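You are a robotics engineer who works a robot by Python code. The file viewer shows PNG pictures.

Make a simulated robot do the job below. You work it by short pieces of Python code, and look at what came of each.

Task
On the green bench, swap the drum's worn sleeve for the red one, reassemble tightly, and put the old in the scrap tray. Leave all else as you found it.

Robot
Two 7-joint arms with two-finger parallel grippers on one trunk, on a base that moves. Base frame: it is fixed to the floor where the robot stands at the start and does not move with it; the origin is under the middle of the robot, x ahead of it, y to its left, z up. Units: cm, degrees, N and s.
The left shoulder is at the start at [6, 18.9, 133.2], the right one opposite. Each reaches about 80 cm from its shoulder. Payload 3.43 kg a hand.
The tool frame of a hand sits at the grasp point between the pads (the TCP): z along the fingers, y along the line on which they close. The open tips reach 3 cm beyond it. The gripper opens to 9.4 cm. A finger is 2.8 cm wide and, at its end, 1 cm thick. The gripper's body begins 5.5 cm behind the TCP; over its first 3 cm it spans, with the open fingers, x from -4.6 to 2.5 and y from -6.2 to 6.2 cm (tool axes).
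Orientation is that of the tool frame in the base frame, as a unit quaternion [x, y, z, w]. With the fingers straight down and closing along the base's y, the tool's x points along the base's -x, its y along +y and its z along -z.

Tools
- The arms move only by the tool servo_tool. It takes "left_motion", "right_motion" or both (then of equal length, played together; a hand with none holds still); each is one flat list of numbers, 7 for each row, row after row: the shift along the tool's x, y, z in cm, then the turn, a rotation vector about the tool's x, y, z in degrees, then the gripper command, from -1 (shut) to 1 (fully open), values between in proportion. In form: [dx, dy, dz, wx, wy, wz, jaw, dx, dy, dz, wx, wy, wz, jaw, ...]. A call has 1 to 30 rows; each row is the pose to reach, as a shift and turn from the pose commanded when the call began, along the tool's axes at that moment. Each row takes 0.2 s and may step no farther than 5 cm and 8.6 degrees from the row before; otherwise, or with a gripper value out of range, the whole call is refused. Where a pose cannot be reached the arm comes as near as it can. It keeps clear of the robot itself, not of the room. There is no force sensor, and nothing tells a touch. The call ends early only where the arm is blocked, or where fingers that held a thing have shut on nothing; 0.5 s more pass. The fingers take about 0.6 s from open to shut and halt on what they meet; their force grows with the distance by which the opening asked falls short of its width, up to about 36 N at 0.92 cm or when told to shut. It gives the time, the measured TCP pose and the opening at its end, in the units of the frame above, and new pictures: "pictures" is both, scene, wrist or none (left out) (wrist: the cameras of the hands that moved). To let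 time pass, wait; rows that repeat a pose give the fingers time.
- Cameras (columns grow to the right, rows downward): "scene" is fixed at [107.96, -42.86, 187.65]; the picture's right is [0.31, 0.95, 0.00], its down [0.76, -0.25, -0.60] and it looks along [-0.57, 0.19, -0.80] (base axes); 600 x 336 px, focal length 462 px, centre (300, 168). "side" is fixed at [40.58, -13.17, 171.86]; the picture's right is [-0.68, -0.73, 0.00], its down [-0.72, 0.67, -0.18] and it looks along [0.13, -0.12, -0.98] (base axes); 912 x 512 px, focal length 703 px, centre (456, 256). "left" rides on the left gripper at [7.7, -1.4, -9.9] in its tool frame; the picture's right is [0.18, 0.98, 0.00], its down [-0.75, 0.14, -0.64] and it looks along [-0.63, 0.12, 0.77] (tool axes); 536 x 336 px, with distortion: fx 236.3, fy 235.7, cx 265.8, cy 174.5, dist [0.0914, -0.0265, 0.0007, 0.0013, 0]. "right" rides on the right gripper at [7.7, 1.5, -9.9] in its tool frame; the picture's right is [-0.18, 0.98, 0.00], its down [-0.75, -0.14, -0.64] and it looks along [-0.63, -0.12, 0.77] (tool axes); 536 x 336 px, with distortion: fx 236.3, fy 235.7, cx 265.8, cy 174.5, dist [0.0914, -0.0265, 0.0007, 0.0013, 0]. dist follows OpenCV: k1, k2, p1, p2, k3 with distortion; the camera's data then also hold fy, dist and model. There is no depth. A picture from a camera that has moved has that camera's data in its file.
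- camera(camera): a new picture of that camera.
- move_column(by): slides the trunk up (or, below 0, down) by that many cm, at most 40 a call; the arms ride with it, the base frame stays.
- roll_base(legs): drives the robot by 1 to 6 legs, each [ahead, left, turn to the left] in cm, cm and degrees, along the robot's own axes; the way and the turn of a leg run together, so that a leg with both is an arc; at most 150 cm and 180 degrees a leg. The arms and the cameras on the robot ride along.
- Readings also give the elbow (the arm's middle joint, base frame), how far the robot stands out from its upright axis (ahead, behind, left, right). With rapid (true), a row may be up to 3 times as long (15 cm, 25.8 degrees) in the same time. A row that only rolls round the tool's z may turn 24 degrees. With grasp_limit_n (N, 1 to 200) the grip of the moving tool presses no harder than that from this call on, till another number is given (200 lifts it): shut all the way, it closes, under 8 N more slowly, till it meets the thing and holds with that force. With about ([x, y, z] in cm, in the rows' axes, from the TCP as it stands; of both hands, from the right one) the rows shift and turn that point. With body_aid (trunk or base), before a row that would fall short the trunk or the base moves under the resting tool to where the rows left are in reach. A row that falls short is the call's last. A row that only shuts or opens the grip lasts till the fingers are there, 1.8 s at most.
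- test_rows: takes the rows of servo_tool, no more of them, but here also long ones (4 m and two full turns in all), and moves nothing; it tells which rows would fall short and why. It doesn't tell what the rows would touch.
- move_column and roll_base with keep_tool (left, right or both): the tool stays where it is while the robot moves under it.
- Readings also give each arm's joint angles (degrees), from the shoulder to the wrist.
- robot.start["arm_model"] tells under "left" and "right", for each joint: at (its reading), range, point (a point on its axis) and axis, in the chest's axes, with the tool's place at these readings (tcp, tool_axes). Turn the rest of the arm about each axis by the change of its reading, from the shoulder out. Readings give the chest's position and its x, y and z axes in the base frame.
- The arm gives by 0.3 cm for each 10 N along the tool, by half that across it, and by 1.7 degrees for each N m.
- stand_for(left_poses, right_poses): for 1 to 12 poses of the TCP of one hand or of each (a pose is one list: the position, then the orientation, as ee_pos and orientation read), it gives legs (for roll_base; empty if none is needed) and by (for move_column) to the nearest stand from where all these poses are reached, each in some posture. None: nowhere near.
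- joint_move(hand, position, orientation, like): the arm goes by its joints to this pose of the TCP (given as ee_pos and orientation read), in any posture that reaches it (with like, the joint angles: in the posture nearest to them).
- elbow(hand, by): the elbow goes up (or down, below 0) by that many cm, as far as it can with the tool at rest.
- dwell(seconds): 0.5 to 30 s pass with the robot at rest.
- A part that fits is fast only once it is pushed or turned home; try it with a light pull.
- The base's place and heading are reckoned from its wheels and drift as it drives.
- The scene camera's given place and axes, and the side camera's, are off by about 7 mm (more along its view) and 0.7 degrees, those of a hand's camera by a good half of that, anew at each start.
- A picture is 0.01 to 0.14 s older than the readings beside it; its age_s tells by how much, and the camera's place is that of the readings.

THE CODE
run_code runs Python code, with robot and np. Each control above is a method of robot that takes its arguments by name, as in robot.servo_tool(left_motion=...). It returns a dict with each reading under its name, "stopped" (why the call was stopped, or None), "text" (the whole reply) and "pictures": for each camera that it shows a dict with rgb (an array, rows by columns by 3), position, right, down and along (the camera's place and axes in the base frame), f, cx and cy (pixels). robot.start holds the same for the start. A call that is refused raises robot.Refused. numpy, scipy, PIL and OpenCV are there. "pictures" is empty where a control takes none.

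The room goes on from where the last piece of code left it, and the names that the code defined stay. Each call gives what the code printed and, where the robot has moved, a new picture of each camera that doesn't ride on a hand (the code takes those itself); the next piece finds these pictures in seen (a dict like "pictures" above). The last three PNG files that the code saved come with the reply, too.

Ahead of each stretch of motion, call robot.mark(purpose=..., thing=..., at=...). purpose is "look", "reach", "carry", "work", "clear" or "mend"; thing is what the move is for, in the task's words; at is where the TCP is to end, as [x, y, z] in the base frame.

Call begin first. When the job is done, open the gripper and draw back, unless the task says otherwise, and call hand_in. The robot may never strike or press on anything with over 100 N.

Request:
begin()

```text
The code runs in /workdir/runs/start0.
time_s: 0.0
left_ee_pos: [41.42, -0.45, 106.92]
left_orientation: [0.0, 1.0, 0.001, -0.001]
left_finger_gap: 9.39
left_joint angles: [-28.5, 38.8, 21.5, 94.6, 0.0, 25.1, 28.5]
left_elbow: [28.36, 6.98, 150.41]
right_ee_pos: [32.86, -37.11, 114.6]
right_orientation: [0.0, 1.0, 0.001, -0.001]
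right_finger_gap: 9.43
right_joint angles: [34.1, 19.7, 18.6, 117.3, 0.0, 24.3, -34.1]
right_elbow: [20.86, -28.92, 158.37]
trunk travel left (down, up): [-90.4, 8.6]
robot x, y, heading: [-0.14, -0.15, 0.0]
stands out: [46.8, 23.0, 27.6, 43.3]
chest position: [0.26, -0.19, 133.24]
chest axes: [[1.0, 0.0, -0.0015], [0.0, 1.0, 0.0012], [0.0015, -0.0012, 1.0]]
at 0 s; pictures: scene, side
```

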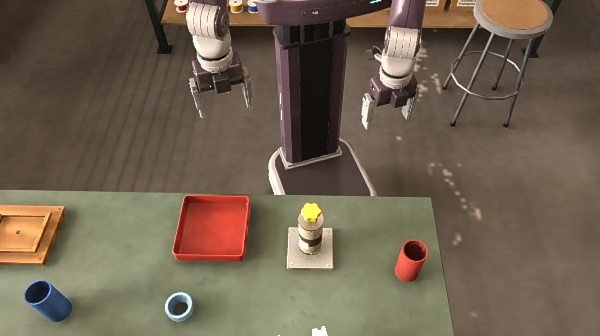

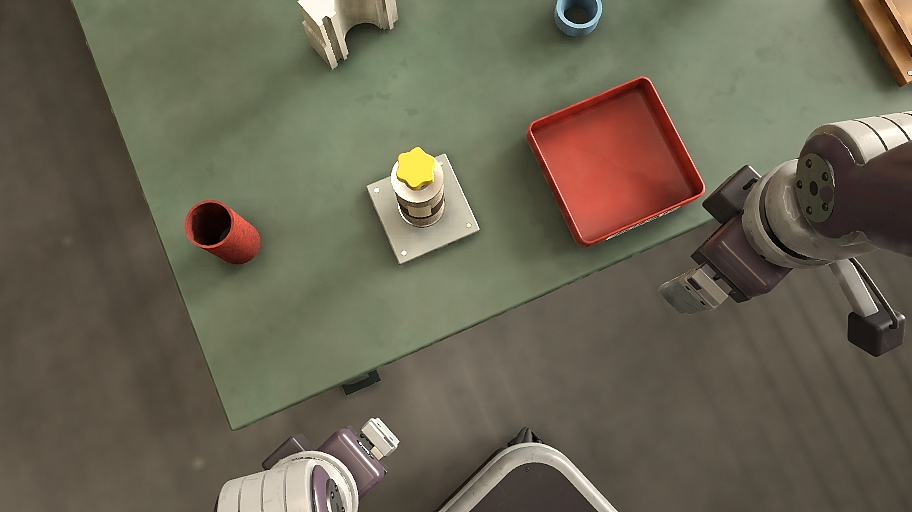

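```python
import cv2, json
from PIL import Image
print(robot.start.keys())
print(robot.start['text'])
print(robot.start['arm_model'])
P=robot.start['pictures']
for k,v in P.items():
    print(k,{a:b for a,b in v.items() if a!='rgb'})
def save(img,name,box=None,s=1):
    im=Image.fromarray(np.asarray(img).astype(np.uint8))
    if box: im=im.crop(box)
    if s!=1: im=im.resize((int(im.width*s),int(im.height*s)),Image.BICUBIC)
    im.save(name)
save(P['scene']['rgb'],'a.png',(260,180,450,300),6)
save(P['side']['rgb'],'b.png',(340,120,510,280),6)
l=robot.camera(camera='left'); r=robot.camera(camera='right')
print(l['text'])
save(np.vstack([l['pictures']['left']['rgb'],r['pictures']['right']['rgb']]),'c.png',None,1.7)
```

```text
dict_keys(['stopped', 'text', 'time_s', 'left_ee_pos', 'left_orientation', 'left_finger_gap', 'left_joint angles', 'left_elbow', 'right_ee_pos', 'right_orientation', 'right_finger_gap', 'right_joint angles', 'right_elbow', 'trunk travel left (down, up)', 'robot x, y, heading', 'stands out', 'chest position', 'chest axes', 'pictures', 'arm_model'])
time_s: 0.0
left_ee_pos: [41.42, -0.45, 106.92]
left_orientation: [0.0, 1.0, 0.001, -0.001]
left_finger_gap: 9.39
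left_joint angles: [-28.5, 38.8, 21.5, 94.6, 0.0, 25.1, 28.5]
left_elbow: [28.36, 6.98, 150.41]
right_ee_pos: [32.86, -37.11, 114.6]
right_orientation: [0.0, 1.0, 0.001, -0.001]
right_finger_gap: 9.43
right_joint angles: [34.1, 19.7, 18.6, 117.3, 0.0, 24.3, -34.1]
right_elbow: [20.86, -28.92, 158.37]
trunk travel left (down, up): [-90.4, 8.6]
robot x, y, heading: [-0.14, -0.15, 0.0]
stands out: [46.8, 23.0, 27.6, 43.3]
chest position: [0.26, -0.19, 133.24]
chest axes: [[1.0, 0.0, -0.0015], [0.0, 1.0, 0.0012], [0.0015, -0.0012, 1.0]]
{'left': {'at': [-28.48, 38.79, 21.45, 94.63, -0.01, 25.1, 28.48], 'range': [[-129.0, 129.0], [-18.0, 155.0], [-26.0, 95.0], [2.0, 147.0], [-164.0, 164.0], [-115.0, 55.0], [-172.0, 172.0]], 'point': [[5.82, 19.03, -9.97], [5.8, 19.04, 0.03], [14.53, 14.31, 12.42], [28.15, 6.93, 17.32], [34.15, 3.67, 10.97], [41.04, -0.08, -5.67], [41.05, -0.08, -12.67]], 'axis': [[-0.0015, 0.0012, 1.0], [0.4768, 0.879, -0.0003], [0.4768, 0.879, -0.0003], [0.4768, 0.879, -0.0003], [-0.3747, 0.2036, 0.9045], [0.477, 0.8789, -0.0002], [-0.002, 0.0013, 1.0]], 'slides': [False, False, False, False, False, False, False], 'tcp': [41.08, -0.1, -26.17], 'tool_axes': [[-1.0, 0.0001, -0.002], [0.0001, 1.0, -0.0013], [0.002, -0.0013, -1.0]]}, 'right': {'at': [34.13, 19.7, 18.6, 117.33, 0.01, 24.34, -34.14], 'range': [[-129.0, 129.0], [-18.0, 155.0], [-26.0, 95.0], [2.0, 147.0], [-164.0, 164.0], [-115.0, 55.0], [-172.0, 172.0]], 'point': [[5.82, -18.74, -9.93], [5.8, -18.73, 0.07], [10.21, -21.71, 15.03], [20.59, -28.75, 25.36], [26.17, -32.53, 18.92], [32.48, -36.81, 2.18], [32.49, -36.82, -4.82]], 'axis': [[0.0015, -0.0012, -1.0], [0.5611, 0.8277, -0.0001], [0.5611, 0.8277, -0.0001], [0.5611, 0.8277, -0.0001], [0.3429, -0.2326, -0.9101], [0.5612, 0.8277, -0.0001], [0.0019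, -0.0014, -1.0]], 'slides': [False, False, False, False, False, False, False], 'tcp': [32.52, -36.84, -18.32], 'tool_axes': [[-1.0, 0.0, -0.0019], [0.0, 1.0, -0.0014], [0.0019, -0.0014, -1.0]]}}
scene {'position': array([107.96, -42.86, 187.65]), 'right': array([0.3132, 0.9497, 0.    ]), 'down': array([ 0.7595, -0.2504, -0.6004]), 'along': array([-0.5702,  0.188 , -0.7997]), 'f': 461.6, 'cx': 300.0, 'cy': 168.0, 'age_s': 0.108}
right {'position': array([ 25.11, -35.5 , 124.66]), 'right': array([1.836e-01, 9.830e-01, 8.000e-04]), 'down': array([ 0.7548, -0.1415,  0.6406]), 'along': array([ 0.6298, -0.117 , -0.7679]), 'f': 236.3, 'cx': 265.8, 'cy': 174.5, 'fy': 235.7, 'dist': array([ 0.0914, -0.0265,  0.0007,  0.0013,  0.    ]), 'model': 'radial', 'age_s': 0.088}
left {'position': array([ 33.65,  -1.66, 116.75]), 'right': array([-0.1836,  0.983 ,  0.0023]), 'down': array([0.7546, 0.1395, 0.6411]), 'along': array([ 0.6299,  0.1194, -0.7674]), 'f': 236.3, 'cx': 265.8, 'cy': 174.5, 'fy': 235.7, 'dist': array([ 0.0914, -0.0265,  0.0007,  0.0013,  0.    ]), 'model': 'radial', 'age_s': 0.093}
side {'position': array([ 40.58, -13.17, 171.86]), 'right': array([-0.6823, -0.7311,  0.    ]), 'down': array([-0.7194,  0.6714, -0.1779]), 'along': array([ 0.1301, -0.1214, -0.9841]), 'f': 703.4, 'cx': 456.0, 'cy': 256.0, 'age_s': 0.091}
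taken
at 0 s; pictures: a.png, b.png, c.png
```

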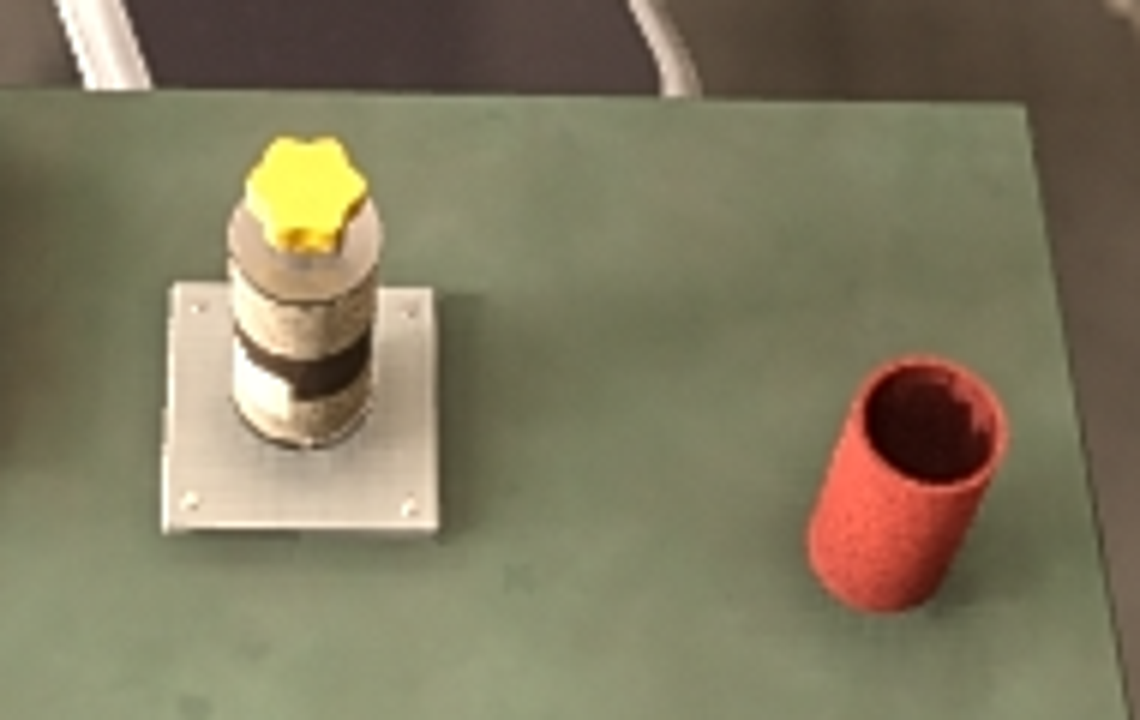

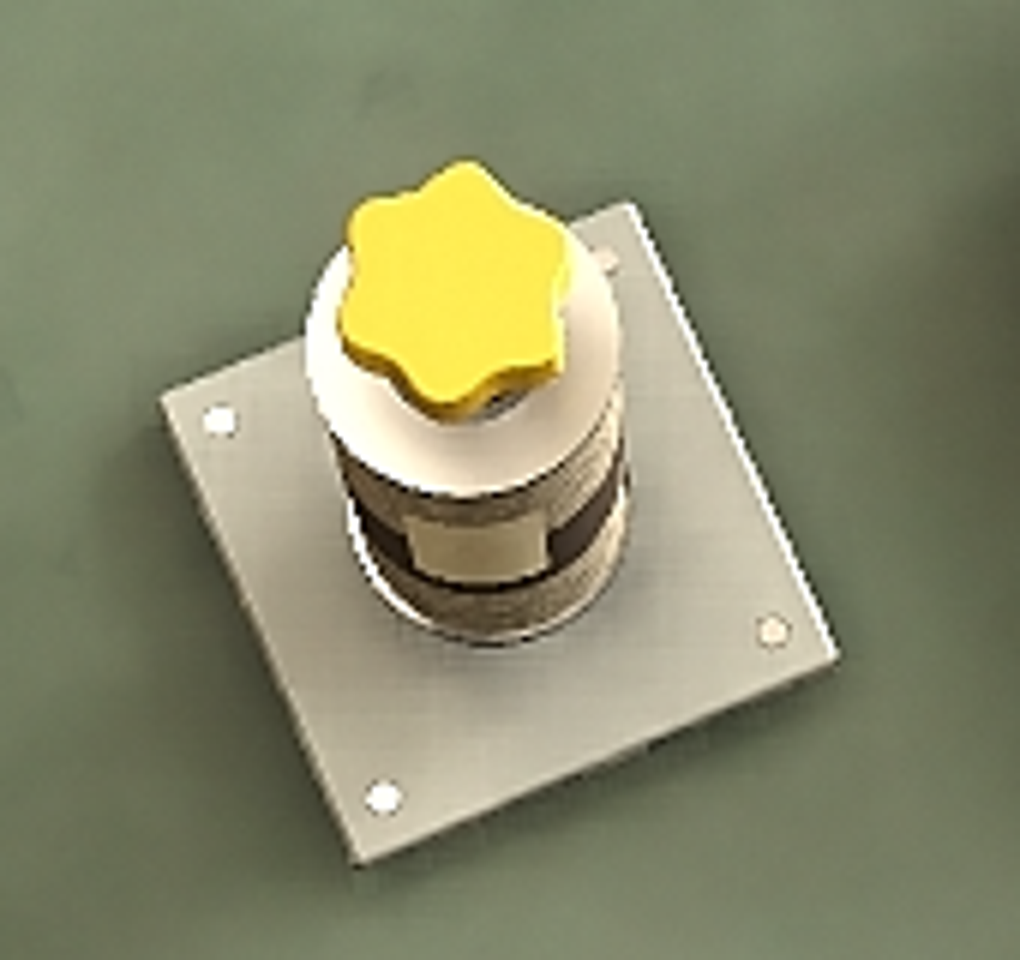

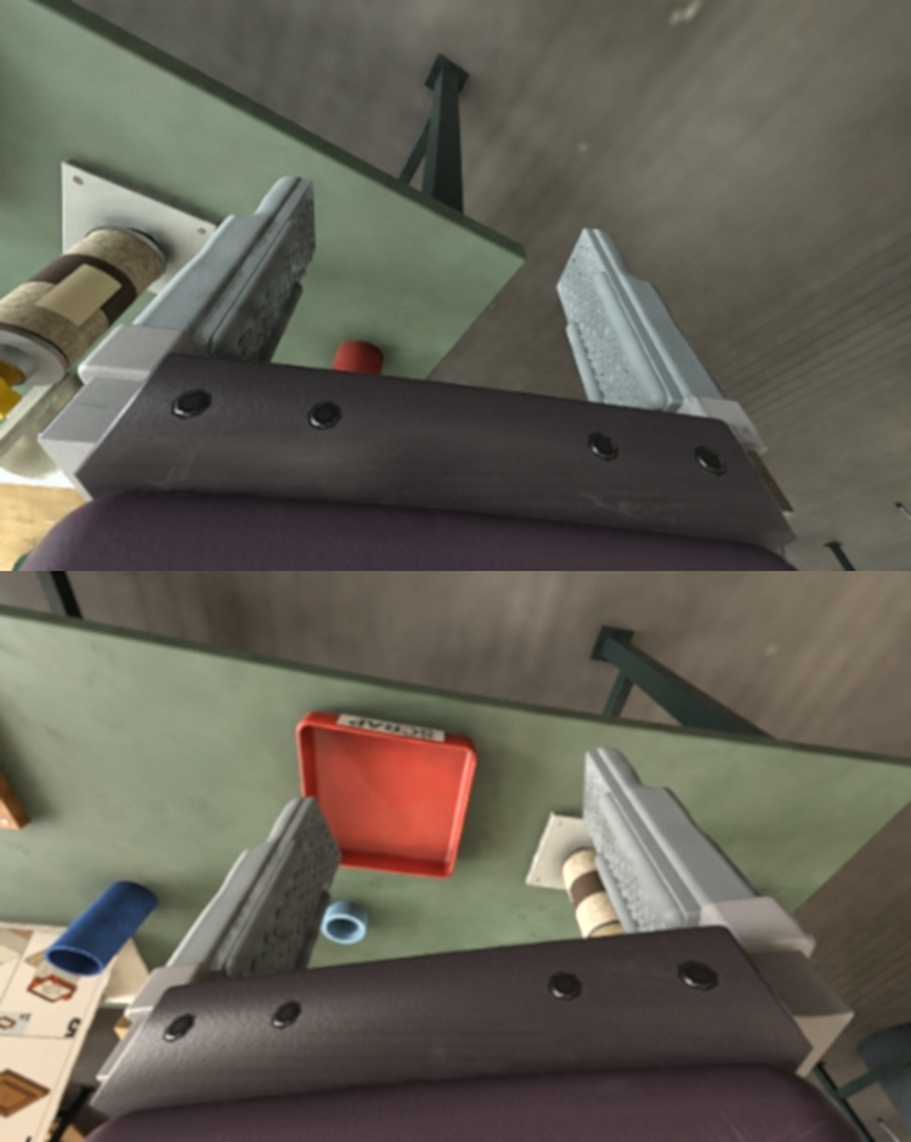

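```python
from scipy.spatial.transform import Rotation as Rot
from scipy.optimize import least_squares
np.set_printoptions(precision=2,suppress=True)
def ray(c,u,v):
    fy=c.get('fy',c['f'])
    if 'dist' in c:
        K=np.array([[c['f'],0,c['cx']],[0,fy,c['cy']],[0,0,1.]])
        x,y=cv2.undistortPoints(np.array([[[u,v]]],float),K,np.array(c['dist'],float))[0,0]
    else: x,y=(u-c['cx'])/c['f'],(v-c['cy'])/fy
    d=x*np.array(c['right'])+y*np.array(c['down'])+np.array(c['along'])
    return np.array(c['position'],float),d/np.linalg.norm(d)
def proj(c,p):
    p=np.atleast_2d(np.array(p,float))-np.array(c['position'])
    z=p@np.array(c['along']); x=p@np.array(c['right'])/z; y=p@np.array(c['down'])/z
    if 'dist' in c:
        k1,k2,p1,p2,k3=c['dist']; r2=x*x+y*y; f=1+k1*r2+k2*r2*r2+k3*r2**3
        x,y=x*f+2*p1*x*y+p2*(r2+2*x*x),y*f+p1*(r2+2*y*y)+2*p2*x*y
    return np.c_[c['cx']+c['f']*x,c['cy']+c.get('fy',c['f'])*y]
def tri(*obs):
    A=np.zeros((3,3));b=np.zeros(3);rs=[]
    for c,u,v in obs:
        o,d=ray(c,u,v);M=np.eye(3)-np.outer(d,d);A+=M;b+=M@o;rs.append((o,M))
    p=np.linalg.solve(A,b)
    return p,[round(float(np.linalg.norm(M@(p-o))),2) for o,M in rs]
def onz(c,u,v,z):
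    o,d=ray(c,u,v);return o+d*(z-o[2])/d[2]
S,D,L0,R0=P['scene'],P['side'],P['left'],P['right']
def sc(x,y): return (S,260+x/6,180+y/6)
def sd(x,y): return (D,340+x/6,120+y/6)
print('knob top',tri(sc(306,183),sd(455,283)))
print('washer',tri(sc(305,238),sd(463,345)))
print('plate a',tri(sc(172,285),sd(838,655)))
print('plate b',tri(sc(435,290),sd(358,862)))
print('plate c',tri(sc(437,528),sd(160,398)))
print('plate d',tri(sc(163,525),sd(632,202)))
print('red top',tri(sc(932,422),(D,208,223)))
print('table corner',tri(sc(1026,105),(D,232,429)))
print('table corner',tri(sc(1026,105),(D,232,429),(L0,524/1.7,259/1.7)))
save(D['rgb'],'a.png',(160,170,300,290),7)
save(L0['rgb'],'b.png',(0,70,160,290),5)
save(R0['rgb'],'c.png',(0,60,400,336),3)
```

```text
knob top (array([ 59.22, -24.62, 103.32]), [0.29, 0.29])
washer (array([ 59.29, -24.6 ,  99.58]), [0.29, 0.29])
plate a (array([ 52.46, -27.87,  86.52]), [0.31, 0.31])
plate b (array([ 56.07, -17.62,  86.44]), [0.4, 0.4])
plate c (array([ 66.14, -21.27,  86.54]), [0.32, 0.32])
plate d (array([ 62.57, -31.42,  86.41]), [0.32, 0.32])
red top (array([72.  , -4.8 , 96.35]), [0.27, 0.27])
table corner (array([55.09, 10.52, 85.42]), [0.45, 0.45])
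table corner (array([54.83, 10.39, 84.41]), [1.01, 0.25, 1.02])
at 0 s; pictures: a.png, b.png, c.png
```

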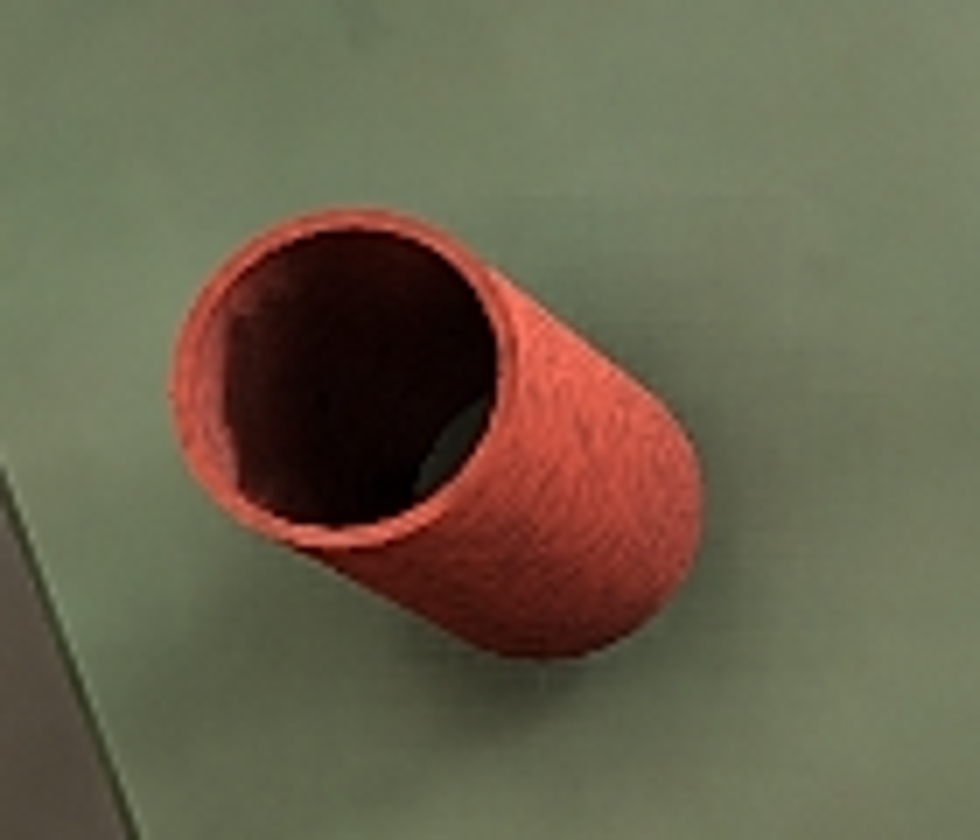

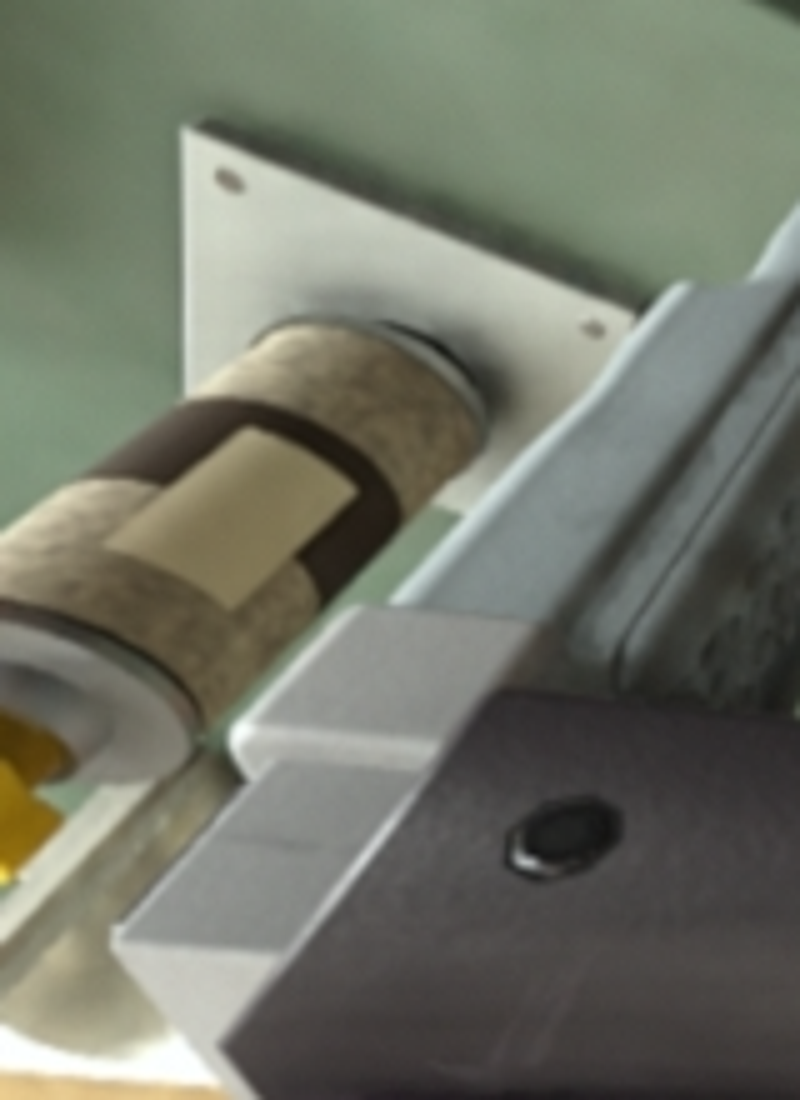

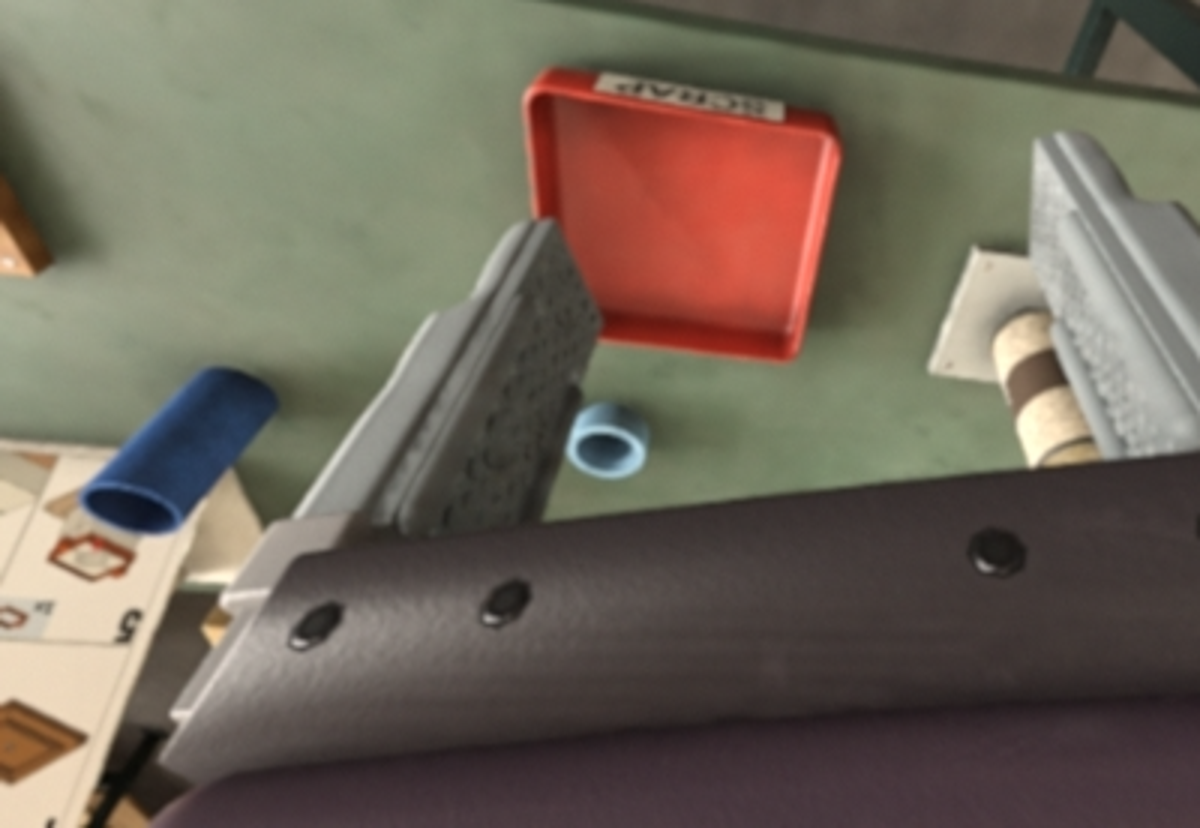

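```python
zt=85.3
e1=onz(D,232,429,zt);e2=onz(D,715,218,zt);print(e1,e2, onz(S,0,190,zt),onz(S,431,197,zt))
t=(e1-e2)/np.linalg.norm(e1-e2); print('edge dir',t,np.degrees(np.arctan2(-t[0],t[1])))
n=np.array([t[1],-t[0],0])
def nl(p): return np.array([p@n,p@t,p[2]])
print('corner',nl(e1))
print('leg',nl(onz(L0,447/1.7,72/1.7,0)),nl(onz(R0,613/1.7,(643-571)/1.7,0)),nl(onz(D,362,383,0)))
for z in (0,10,20,30): print('base corner',onz(D,528,432,z))
for uv in [(527,125),(647,75),(707,193),(583,248)]: print('tray',onz(D,*uv,88.5),nl(onz(D,*uv,88.5)))
print(tri((D,530,127),(S,243,259)),tri((D,646,78),(S,174,256)),tri((D,704,192),(S,186,196)),tri((D,584,245),(S,249,197)))
print('drum',nl(np.array([59.25,-24.6,100])),'red',nl(np.array([72,-4.8,96])))
print('bracket',nl(onz(D,333,67,zt)),nl(onz(D,395,25,zt)),'ring',nl(onz(D,578,18,zt)))
save(S['rgb'],'a.png',None,2.5)
```

```text
[54.93 10.12 85.3 ] [ 33.27 -51.09  85.3 ] [ 16.82 -97.37  85.3 ] [54.97 11.14 85.3 ]
edge dir [0.33 0.94 0.  ] -19.489092332718972
corner [48.41 27.87 85.3 ]
leg [52.74 20.34  0.  ] [53.61 21.64  0.  ] [51.72 21.83  0.  ]
base corner [ 20.57 -17.89   0.  ]
base corner [ 21.74 -17.61  10.  ]
base corner [ 22.9  -17.34  20.  ]
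base corner [ 24.07 -17.06  30.  ]
tray [ 57.69 -41.24  88.5 ] [ 68.15 -19.63  88.5 ]
tray [ 52.12 -56.94  88.5 ] [ 68.13 -36.29  88.5 ]
tray [ 36.37 -51.26  88.5 ] [ 51.39 -36.19  88.5 ]
tray [ 41.86 -35.33  88.5 ] [ 51.25 -19.34  88.5 ]
(array([ 57.65, -41.05,  87.7 ]), [0.59, 0.59]) (array([ 52.14, -56.19,  88.32]), [0.46, 0.46]) (array([ 36.9 , -50.42,  89.23]), [0.35, 0.35]) (array([ 42.18, -35.21,  89.06]), [0.33, 0.33])
drum [ 64.06  -3.42 100.  ] red [69.48 19.5  96.  ]
bracket [86.6  -0.38 85.3 ] [ 88.85 -10.15  85.3 ] ring [ 80.05 -32.89  85.3 ]
at 0 s; pictures: a.png
```

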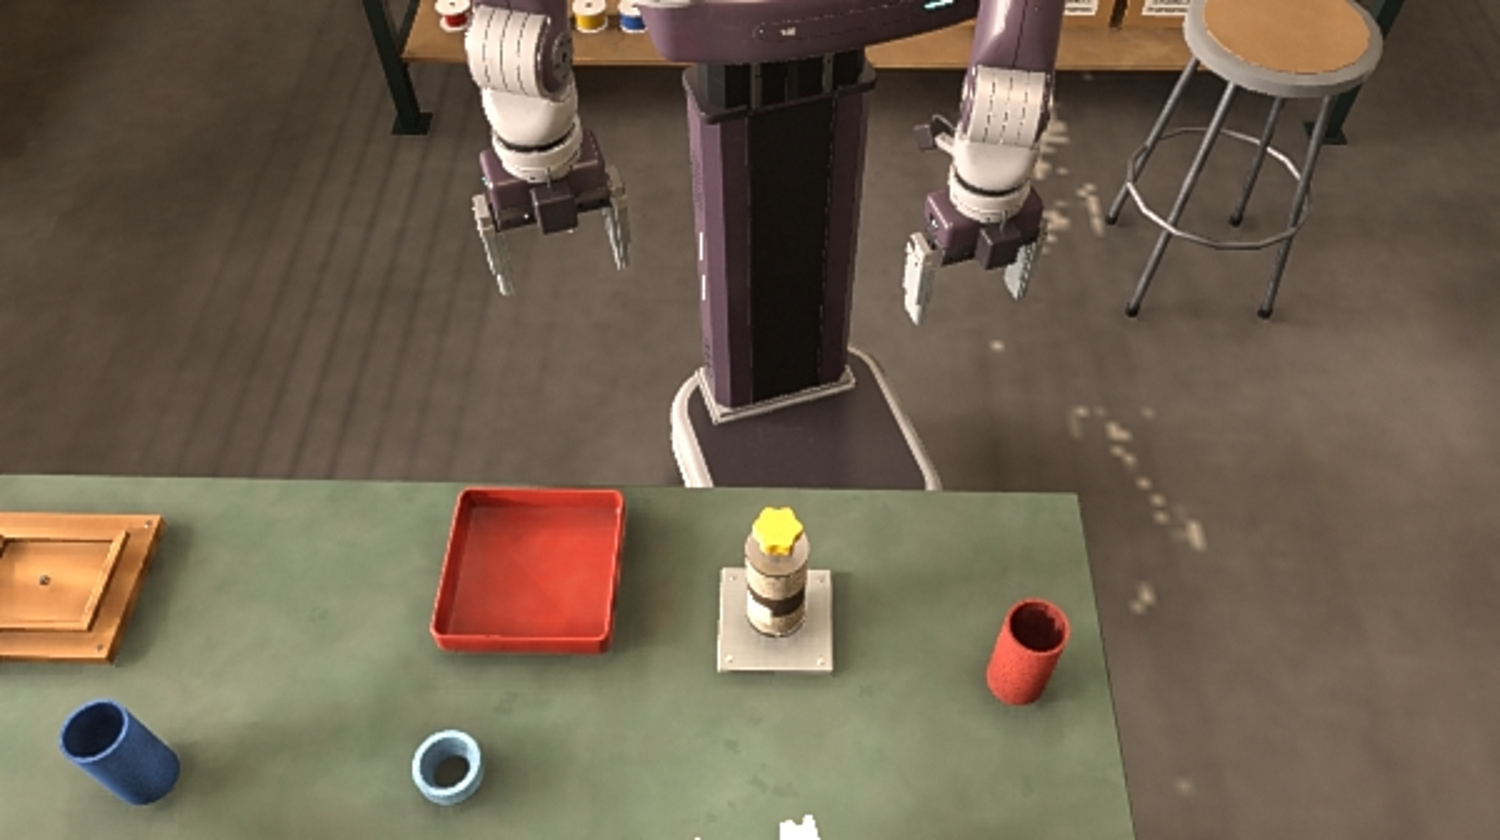

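```python
lob=[(466,160),(570,245),(557,362),(443,403),(340,332),(352,205)]
pts=np.array([onz(*sd(*q),103.3) for q in lob]);c=pts.mean(0);print(c)
print([ (round(np.degrees(np.arctan2(*(p-c)[1::-1]))),round(np.linalg.norm(p-c),2)) for p in pts])
print('washer dia',np.linalg.norm(onz(*sd(304,345),99.6)-onz(*sd(622,345),99.6)))
f=lambda x,y,z: onz(D,160+x/7,170+y/7,z)
print('red OD',np.linalg.norm(f(170,385,96.35)-f(520,370,96.35)),'ID',np.linalg.norm(f(190,385,96.35)-f(498,370,96.35)))
for z in (84.5,85,85.5,86): print(z,(proj(D,[72,-4.8,z])-[160,170])*7)
for z in (87,87.5,88,88.5,89): print(z,(proj(D,[59.3,-24.6,z])-[340,120])*6)

from scipy.spatial.transform import Slerp
def Rdown(yaw): return Rot.from_euler('z',yaw,degrees=True)*Rot.from_quat([0,1,0,0])
def yaw_of(R):
    y=R.as_matrix()[:,1]; return np.degrees(np.arctan2(-y[0],y[1]))
last=robot.start
cmd={}
def meas(h,r=None):
    r=r or last
    return np.array(r[h+'_ee_pos'],float),Rot.from_quat(r[h+'_orientation'])
def sync(h):
    p,R=meas(h); j=cmd[h][2] if h in cmd else 1.0
    cmd[h]=(p,R,j)
sync('left');sync('right')
def jawof(gap): return float(np.clip(gap/9.4*2-1,-1,1))
def rows_of(h,poses):
    p0,R0_,_=cmd[h];out=[]
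    for p,R,j in poses:
        out+=list(R0_.inv().apply(np.array(p)-p0))+list((R0_.inv()*R).as_rotvec(degrees=True))+[j]
    return [float(x) for x in out]
def show(r,hs=('left','right')):
    print('t',r['time_s'],'stopped',r['stopped'])
    for h in hs:
        p,R=meas(h,r)
        print(' ',h,p,'yaw %.1f'%yaw_of(R),'gap',r[h+'_finger_gap'],'err',p-cmd[h][0],(R*cmd[h][1].inv()).as_rotvec(degrees=True),'q',r[h+'_joint angles'])
def play(left=None,right=None,quiet=False,**kw):
    global last
    a={};hs=[]
    if left is not None: a['left_motion']=rows_of('left',left);hs.append('left')
    if right is not None: a['right_motion']=rows_of('right',right);hs.append('right')
    r=robot.servo_tool(**a,**kw);last=r
    if left is not None: cmd['left']=(np.array(left[-1][0],float),)+tuple(left[-1][1:])
    if right is not None: cmd['right']=(np.array(right[-1][0],float),)+tuple(right[-1][1:])
    if not quiet or r['stopped']: show(r,hs)
    if r['stopped']: print(r['text'])
    return r
def line(h,p,yaw=None,jaw=None,N=None,start=None,via=None,ease=True):
    """eased straight (or Bezier, with via) path; yaw is taken the short way"""
    p0,R0_,j0=start or cmd[h]; p=np.array(p,float)
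    R1=R0_ if yaw is None else (yaw if isinstance(yaw,Rot) else Rdown(yaw))
    j1=j0 if jaw is None else jaw
    cp=[p0]+[np.array(v,float) for v in (via or [])]+[p]
    sl=Slerp([0,1],Rot.concatenate([R0_,R1]));out=[]
    for i in range(1,N+1):
        s=i/N
        if ease: s=0.5*s+0.5*(3*s*s-2*s**3)
        q=list(cp)
        while len(q)>1: q=[(1-s)*a+s*b for a,b in zip(q,q[1:])]
        out.append((q[0],sl(s),j0+(j1-j0)*s))
    return out
def W(nn,ll,z): return nn*n+ll*t+np.array([0,0,z])
print(W(19,-7,0))
q=list(Rdown(-20).as_quat())
print(robot.stand_for(left_poses=[list(W(64,-3.4,98))+q,list(W(64,-3.4,115))+q,list(W(69.5,19.5,95))+q,list(W(59.5,-26,95))+q],right_poses=[list(W(64,-3.4,102))+q,list(W(64,-3.4,112))+q,list(W(70,-14,88))+q])['text'])
```

```text
[ 59.1  -24.88 103.3 ]
[(-47, np.float64(2.2)), (-114, np.float64(2.06)), (-171, np.float64(2.21)), (132, np.float64(2.08)), (71, np.float64(2.1)), (8, np.float64(2.24))]
washer dia 5.646668767256122
red OD 5.4899124012302725 ID 4.83067011198733
84.5 [[548.17 522.23]]
85 [[539.7  516.84]]
85.5 [[531.14 511.39]]
86 [[522.48 505.88]]
87 [[482.59 523.89]]
87.5 [[481.38 517.91]]
88 [[480.16 511.87]]
88.5 [[478.92 505.75]]
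89 [[477.67 499.57]]
[ 15.58 -12.94   0.  ]
legs: [[22.5, -15.0, 0.0]]
by: -10.0
at 0 s; pictures: scene, side
```

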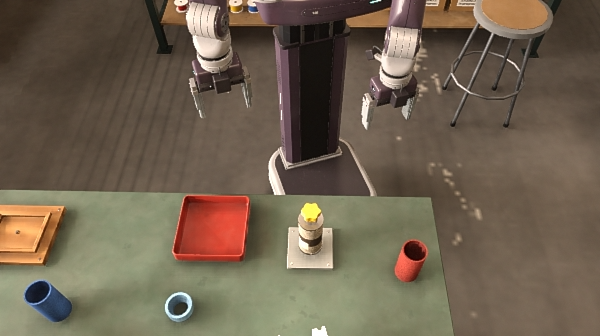

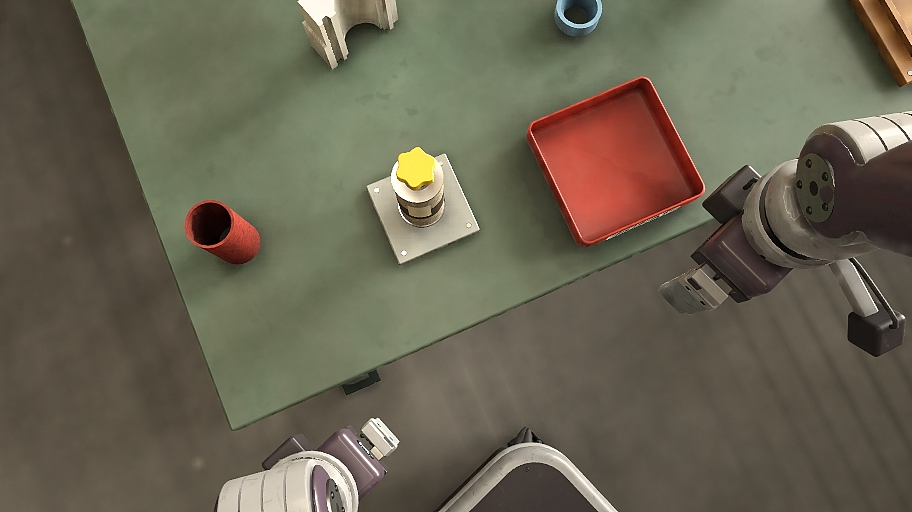

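```python
robot.mark(purpose='reach',thing="the drum's knob (left hand aside, then drive up to the green bench)",at=[35,25,112])
r=play(left=line('left',[35,25,112],N=9))
B=W(22,-8,0);print(B)
robot.mark(purpose='reach',thing="the drum's knob (drive up to the green bench)",at=[float(x) for x in W(55,-45,114.6)])
if not r['stopped']:
    # a leg with a turn is an arc: the chord lies at half the turn
    th=np.radians(-19.5); ch=B[:2]-np.array(last['robot x, y, heading'][:2])
    c_,s_=np.cos(-th/2),np.sin(-th/2)
    leg=np.array([[c_,-s_],[s_,c_]])@ch*(th/2)/np.sin(th/2); print(leg)
    r=robot.roll_base(legs=[[float(leg[0]),float(leg[1]),-19.5]]);last=r;print(r['text'])
    sync('left');sync('right')
```

```text
t 2.9 stopped None
  left [ 34.76  25.12 111.93] yaw -0.0 gap 9.39 err [-0.24  0.12 -0.07] [0. 0. 0.] q [12.2, 16.6, 27.6, 118.8, -0.2, 17.0, -12.0]
[ 18.07 -14.88   0.  ]
[ 20.54 -11.49]
time_s: 5.2
left_ee_pos: [59.02, -2.16, 111.86]
left_orientation: [0.163, 0.987, 0.001, 0.0]
left_finger_gap: 9.39
left_joint angles: [12.3, 16.6, 27.6, 118.8, -0.3, 17.0, -12.1]
left_elbow: [47.42, -0.68, 157.53]
right_ee_pos: [37.08, -60.33, 114.66]
right_orientation: [0.164, 0.987, 0.001, 0.0]
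right_finger_gap: 9.43
right_joint angles: [34.2, 19.8, 18.6, 117.2, 0.1, 24.5, -34.3]
right_elbow: [28.12, -48.76, 158.55]
trunk travel left (down, up): [-90.4, 8.6]
robot x, y, heading: [17.74, -14.57, -18.6]
stands out: [39.5, 26.5, 31.3, 43.3]
chest position: [18.19, -14.77, 133.21]
chest axes: [[0.9468, -0.3219, -0.0018], [0.3219, 0.9468, 0.0006], [0.0015, -0.0012, 1.0]]
at 5 s; pictures: scene, side
```

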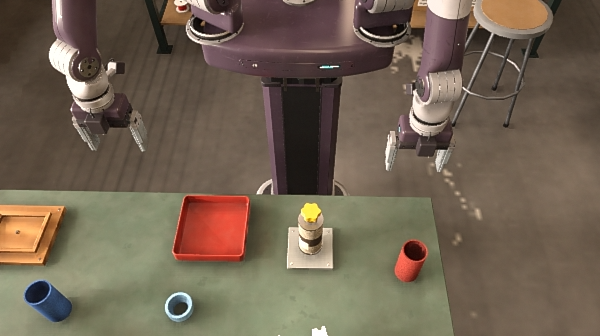

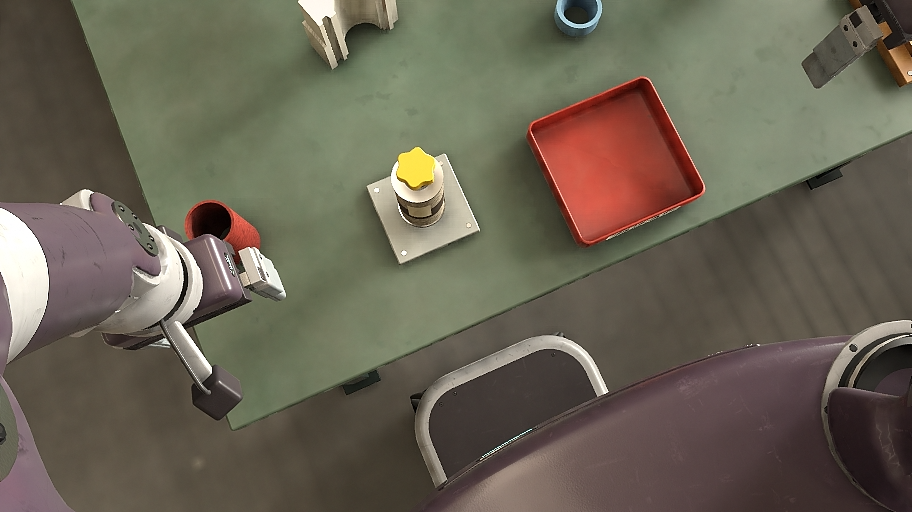

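```python
shots=[]
def shot(h,tag='',r=None):
    rr=r if r is not None and h in r['pictures'] else robot.camera(camera=h)
    c=dict(rr['pictures'][h]);p,R=meas(h)
    c.update(h=h,tag=tag,tcp=p,R=R,gap=last[h+'_finger_gap']);shots.append(c);return c
cL1=shot('left','park');cR1=shot('right','park')
robot.mark(purpose='reach',thing="the drum's knob",at=[59.25,-24.6,104])
r=play(right=line('right',[54,-29.5,112],yaw=-62,N=11),pictures='wrist');cR2=shot('right','in1',r)
r=play(right=line('right',[59.25,-24.6,109],yaw=-110,N=8),pictures='wrist');cR3=shot('right','in2',r)
save(cR2['rgb'],'a.png',None,2.5);save(cR3['rgb'],'b.png',None,2.5)
save(np.vstack([cL1['rgb'],cR1['rgb']]),'c.png',None,2)
```

```text
t 8.6 stopped None
  right [ 54.03 -29.48 112.01] yaw -61.8 gap 9.43 err [0.03 0.02 0.01] [0.12 0.2  0.15] q [-26.5, 28.5, 18.9, 106.5, 0.1, 26.2, 69.5]
t 10.7 stopped None
  right [ 59.03 -24.35 108.83] yaw -110.0 gap 9.43 err [-0.22  0.25 -0.17] [-0.36  0.31  0.05] q [-32.5, 41.2, 16.0, 91.5, -0.4, 31.6, 124.0]
at 11 s; pictures: scene, side, a.png, b.png, c.png
```

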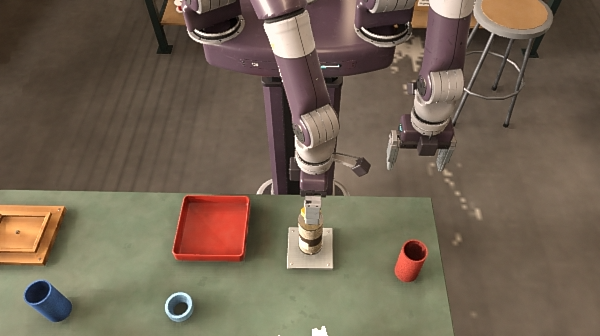

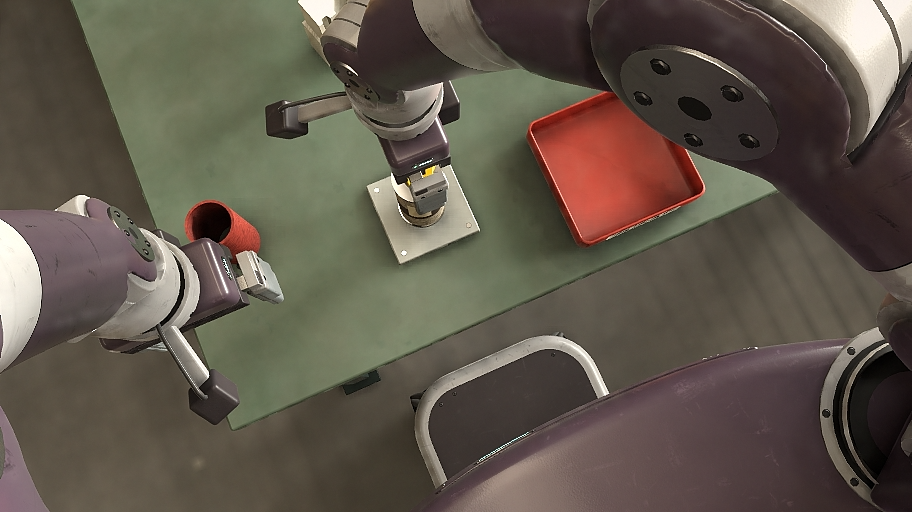

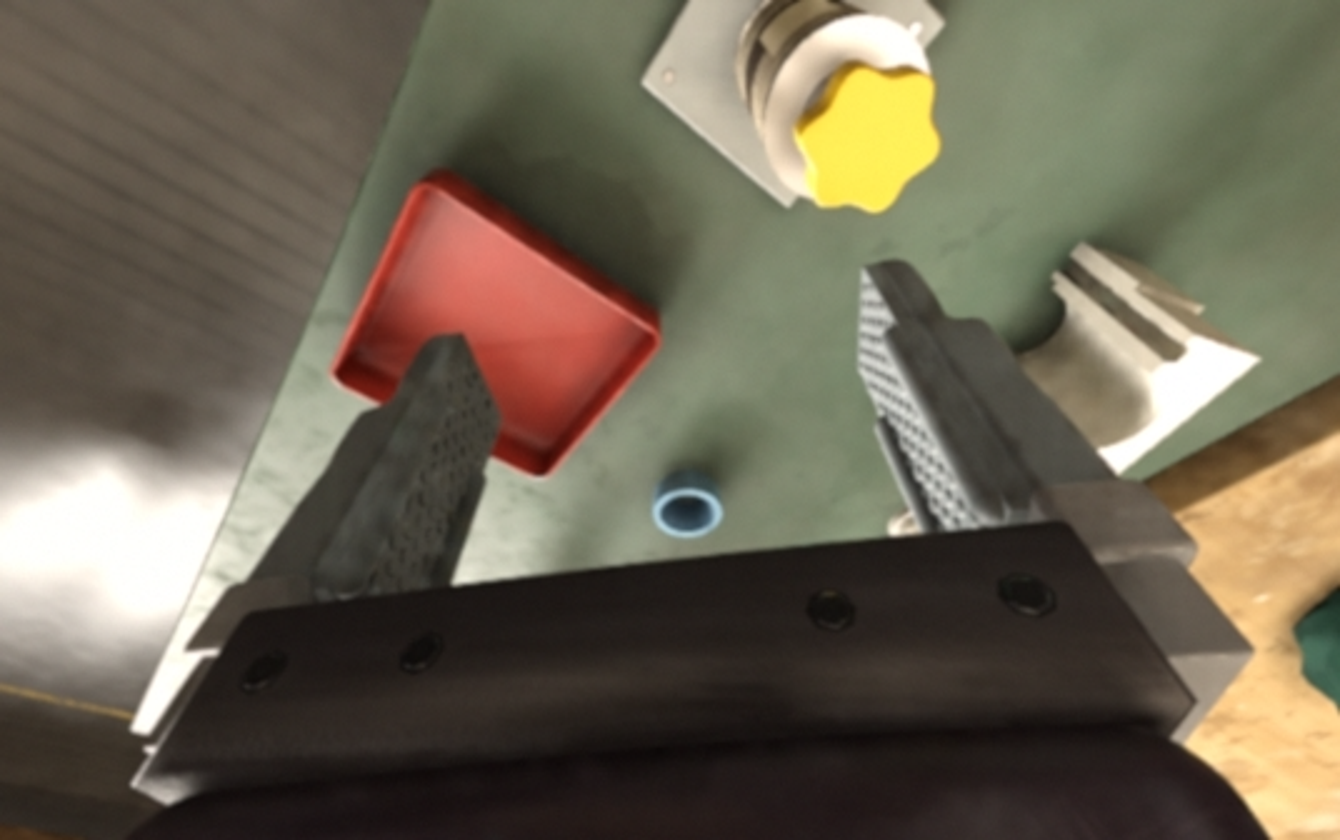

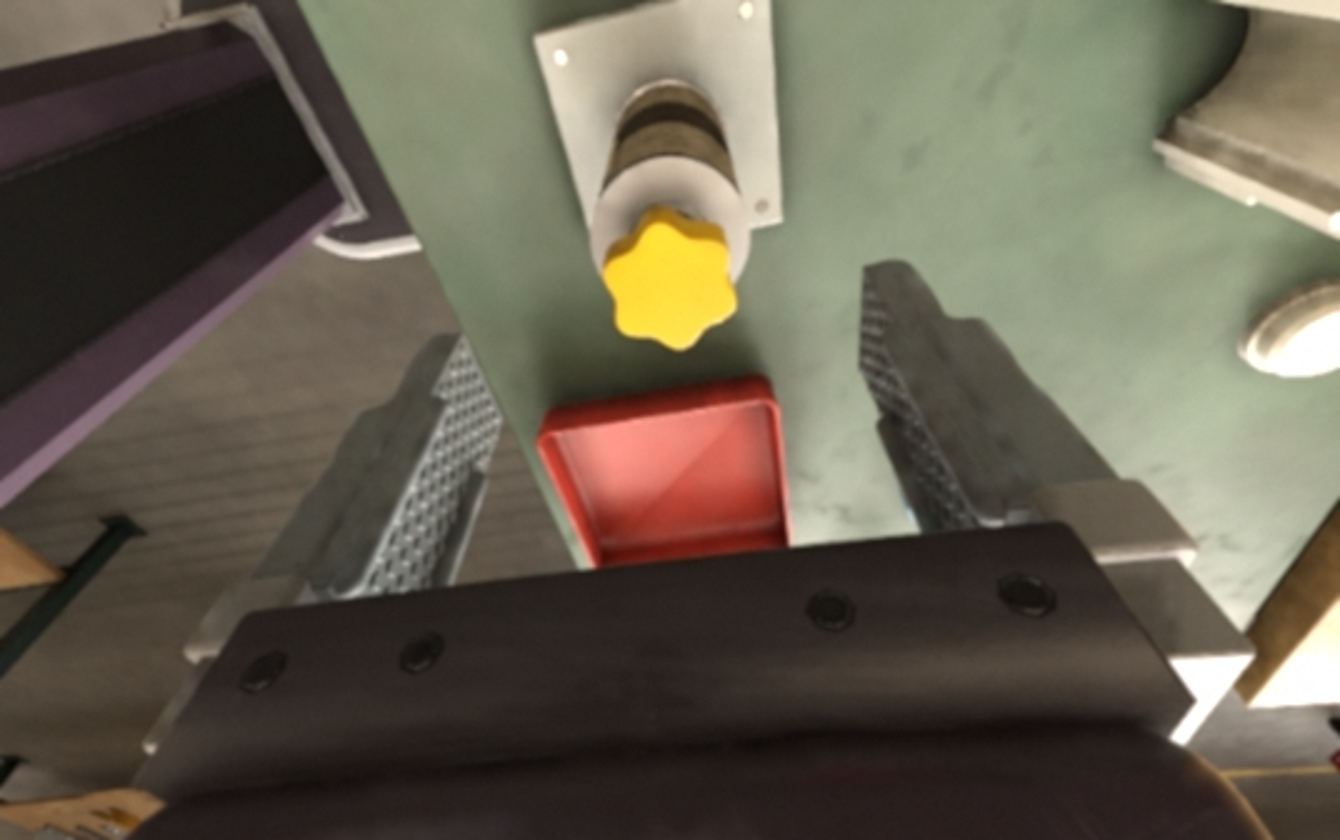

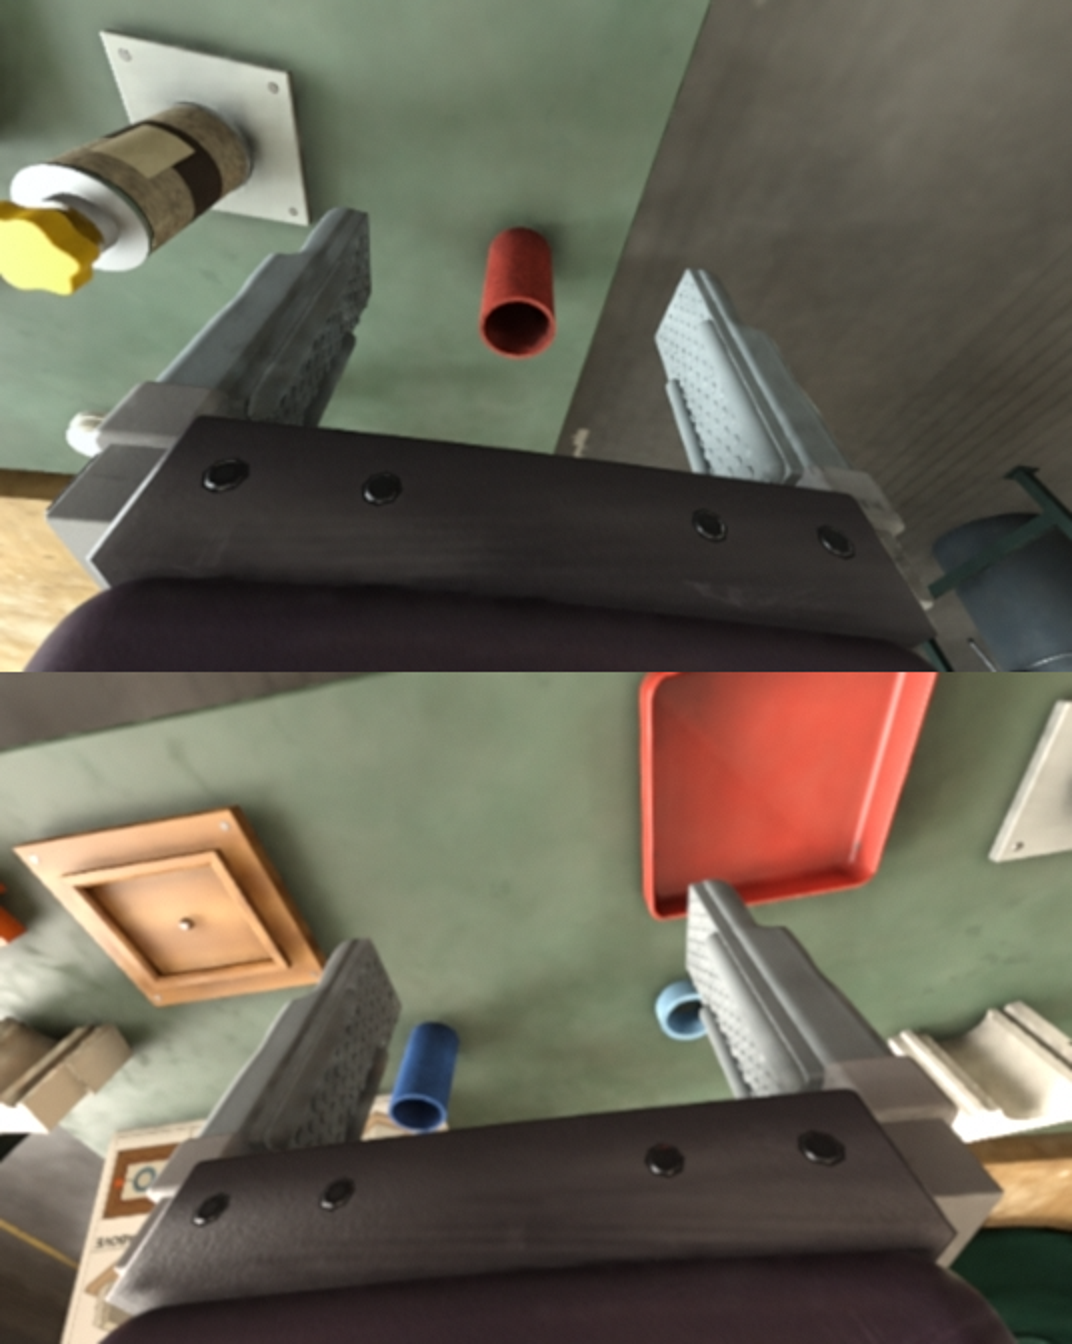

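```python
from PIL import ImageDraw
print(last['text'])
def tiles(items,name,half=12,s=12,cols=4):
    """items: (cam,u,v,label); crosshair at u,v ; ticks each 2 px"""
    w=2*half*s;rows=(len(items)+cols-1)//cols
    out=Image.new('RGB',(cols*(w+4),rows*(w+4)),'white')
    for i,(c,u,v,lab) in enumerate(items):
        im=Image.fromarray(np.asarray(c['rgb']).astype(np.uint8)).transform((w,w),Image.EXTENT,(u-half,v-half,u+half,v+half),Image.BICUBIC)
        d=ImageDraw.Draw(im);m=w//2
        for a,b in ((-30,-6),(6,30)):
            d.line([m+a,m,m+b,m],fill=(0,255,255));d.line([m,m+a,m,m+b],fill=(0,255,255))
        d.rectangle([0,0,150,12],fill='black');d.text((2,0),'%s %.1f %.1f'%(lab,u,v),fill='white')
        out.paste(im,((i%cols)*(w+4),(i//cols)*(w+4)))
    out.save(name)
def gam(c,g=0.6):
    return dict(c,rgb=(255*(np.asarray(c['rgb'])/255.)**g))
save(gam(cR1)['rgb'],'a.png',(150,90,400,200),6)
save(gam(cR3)['rgb'],'b.png',(150,90,400,200),6)
save(gam(cL1,0.8)['rgb'],'c.png',(130,90,380,200),6)
```

```text
time_s: 10.7
left_ee_pos: [58.91, -1.88, 111.95]
left_orientation: [0.163, 0.987, 0.0, 0.0]
left_finger_gap: 9.39
left_joint angles: [12.3, 16.6, 27.6, 118.8, -0.2, 16.9, -12.1]
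left_elbow: [47.42, -0.68, 157.53]
right_ee_pos: [59.03, -24.35, 108.83]
right_orientation: [0.819, 0.574, -0.004, 0.001]
right_finger_gap: 9.43
right_joint angles: [-32.5, 41.2, 16.0, 91.5, -0.4, 31.6, 124.0]
right_elbow: [42.36, -28.35, 150.74]
right joints allow a turn about the tool's z of: [50.0, -290.0]
trunk travel left (down, up): [-90.4, 8.6]
robot x, y, heading: [17.74, -14.56, -18.6]
stands out: [48.4, 26.5, 31.5, 27.8]
chest position: [18.17, -14.59, 133.21]
chest axes: [[0.9468, -0.3219, -0.0016], [0.3219, 0.9468, -0.001], [0.0018, 0.0004, 1.0]]
at 11 s; pictures: a.png, b.png, c.png
```

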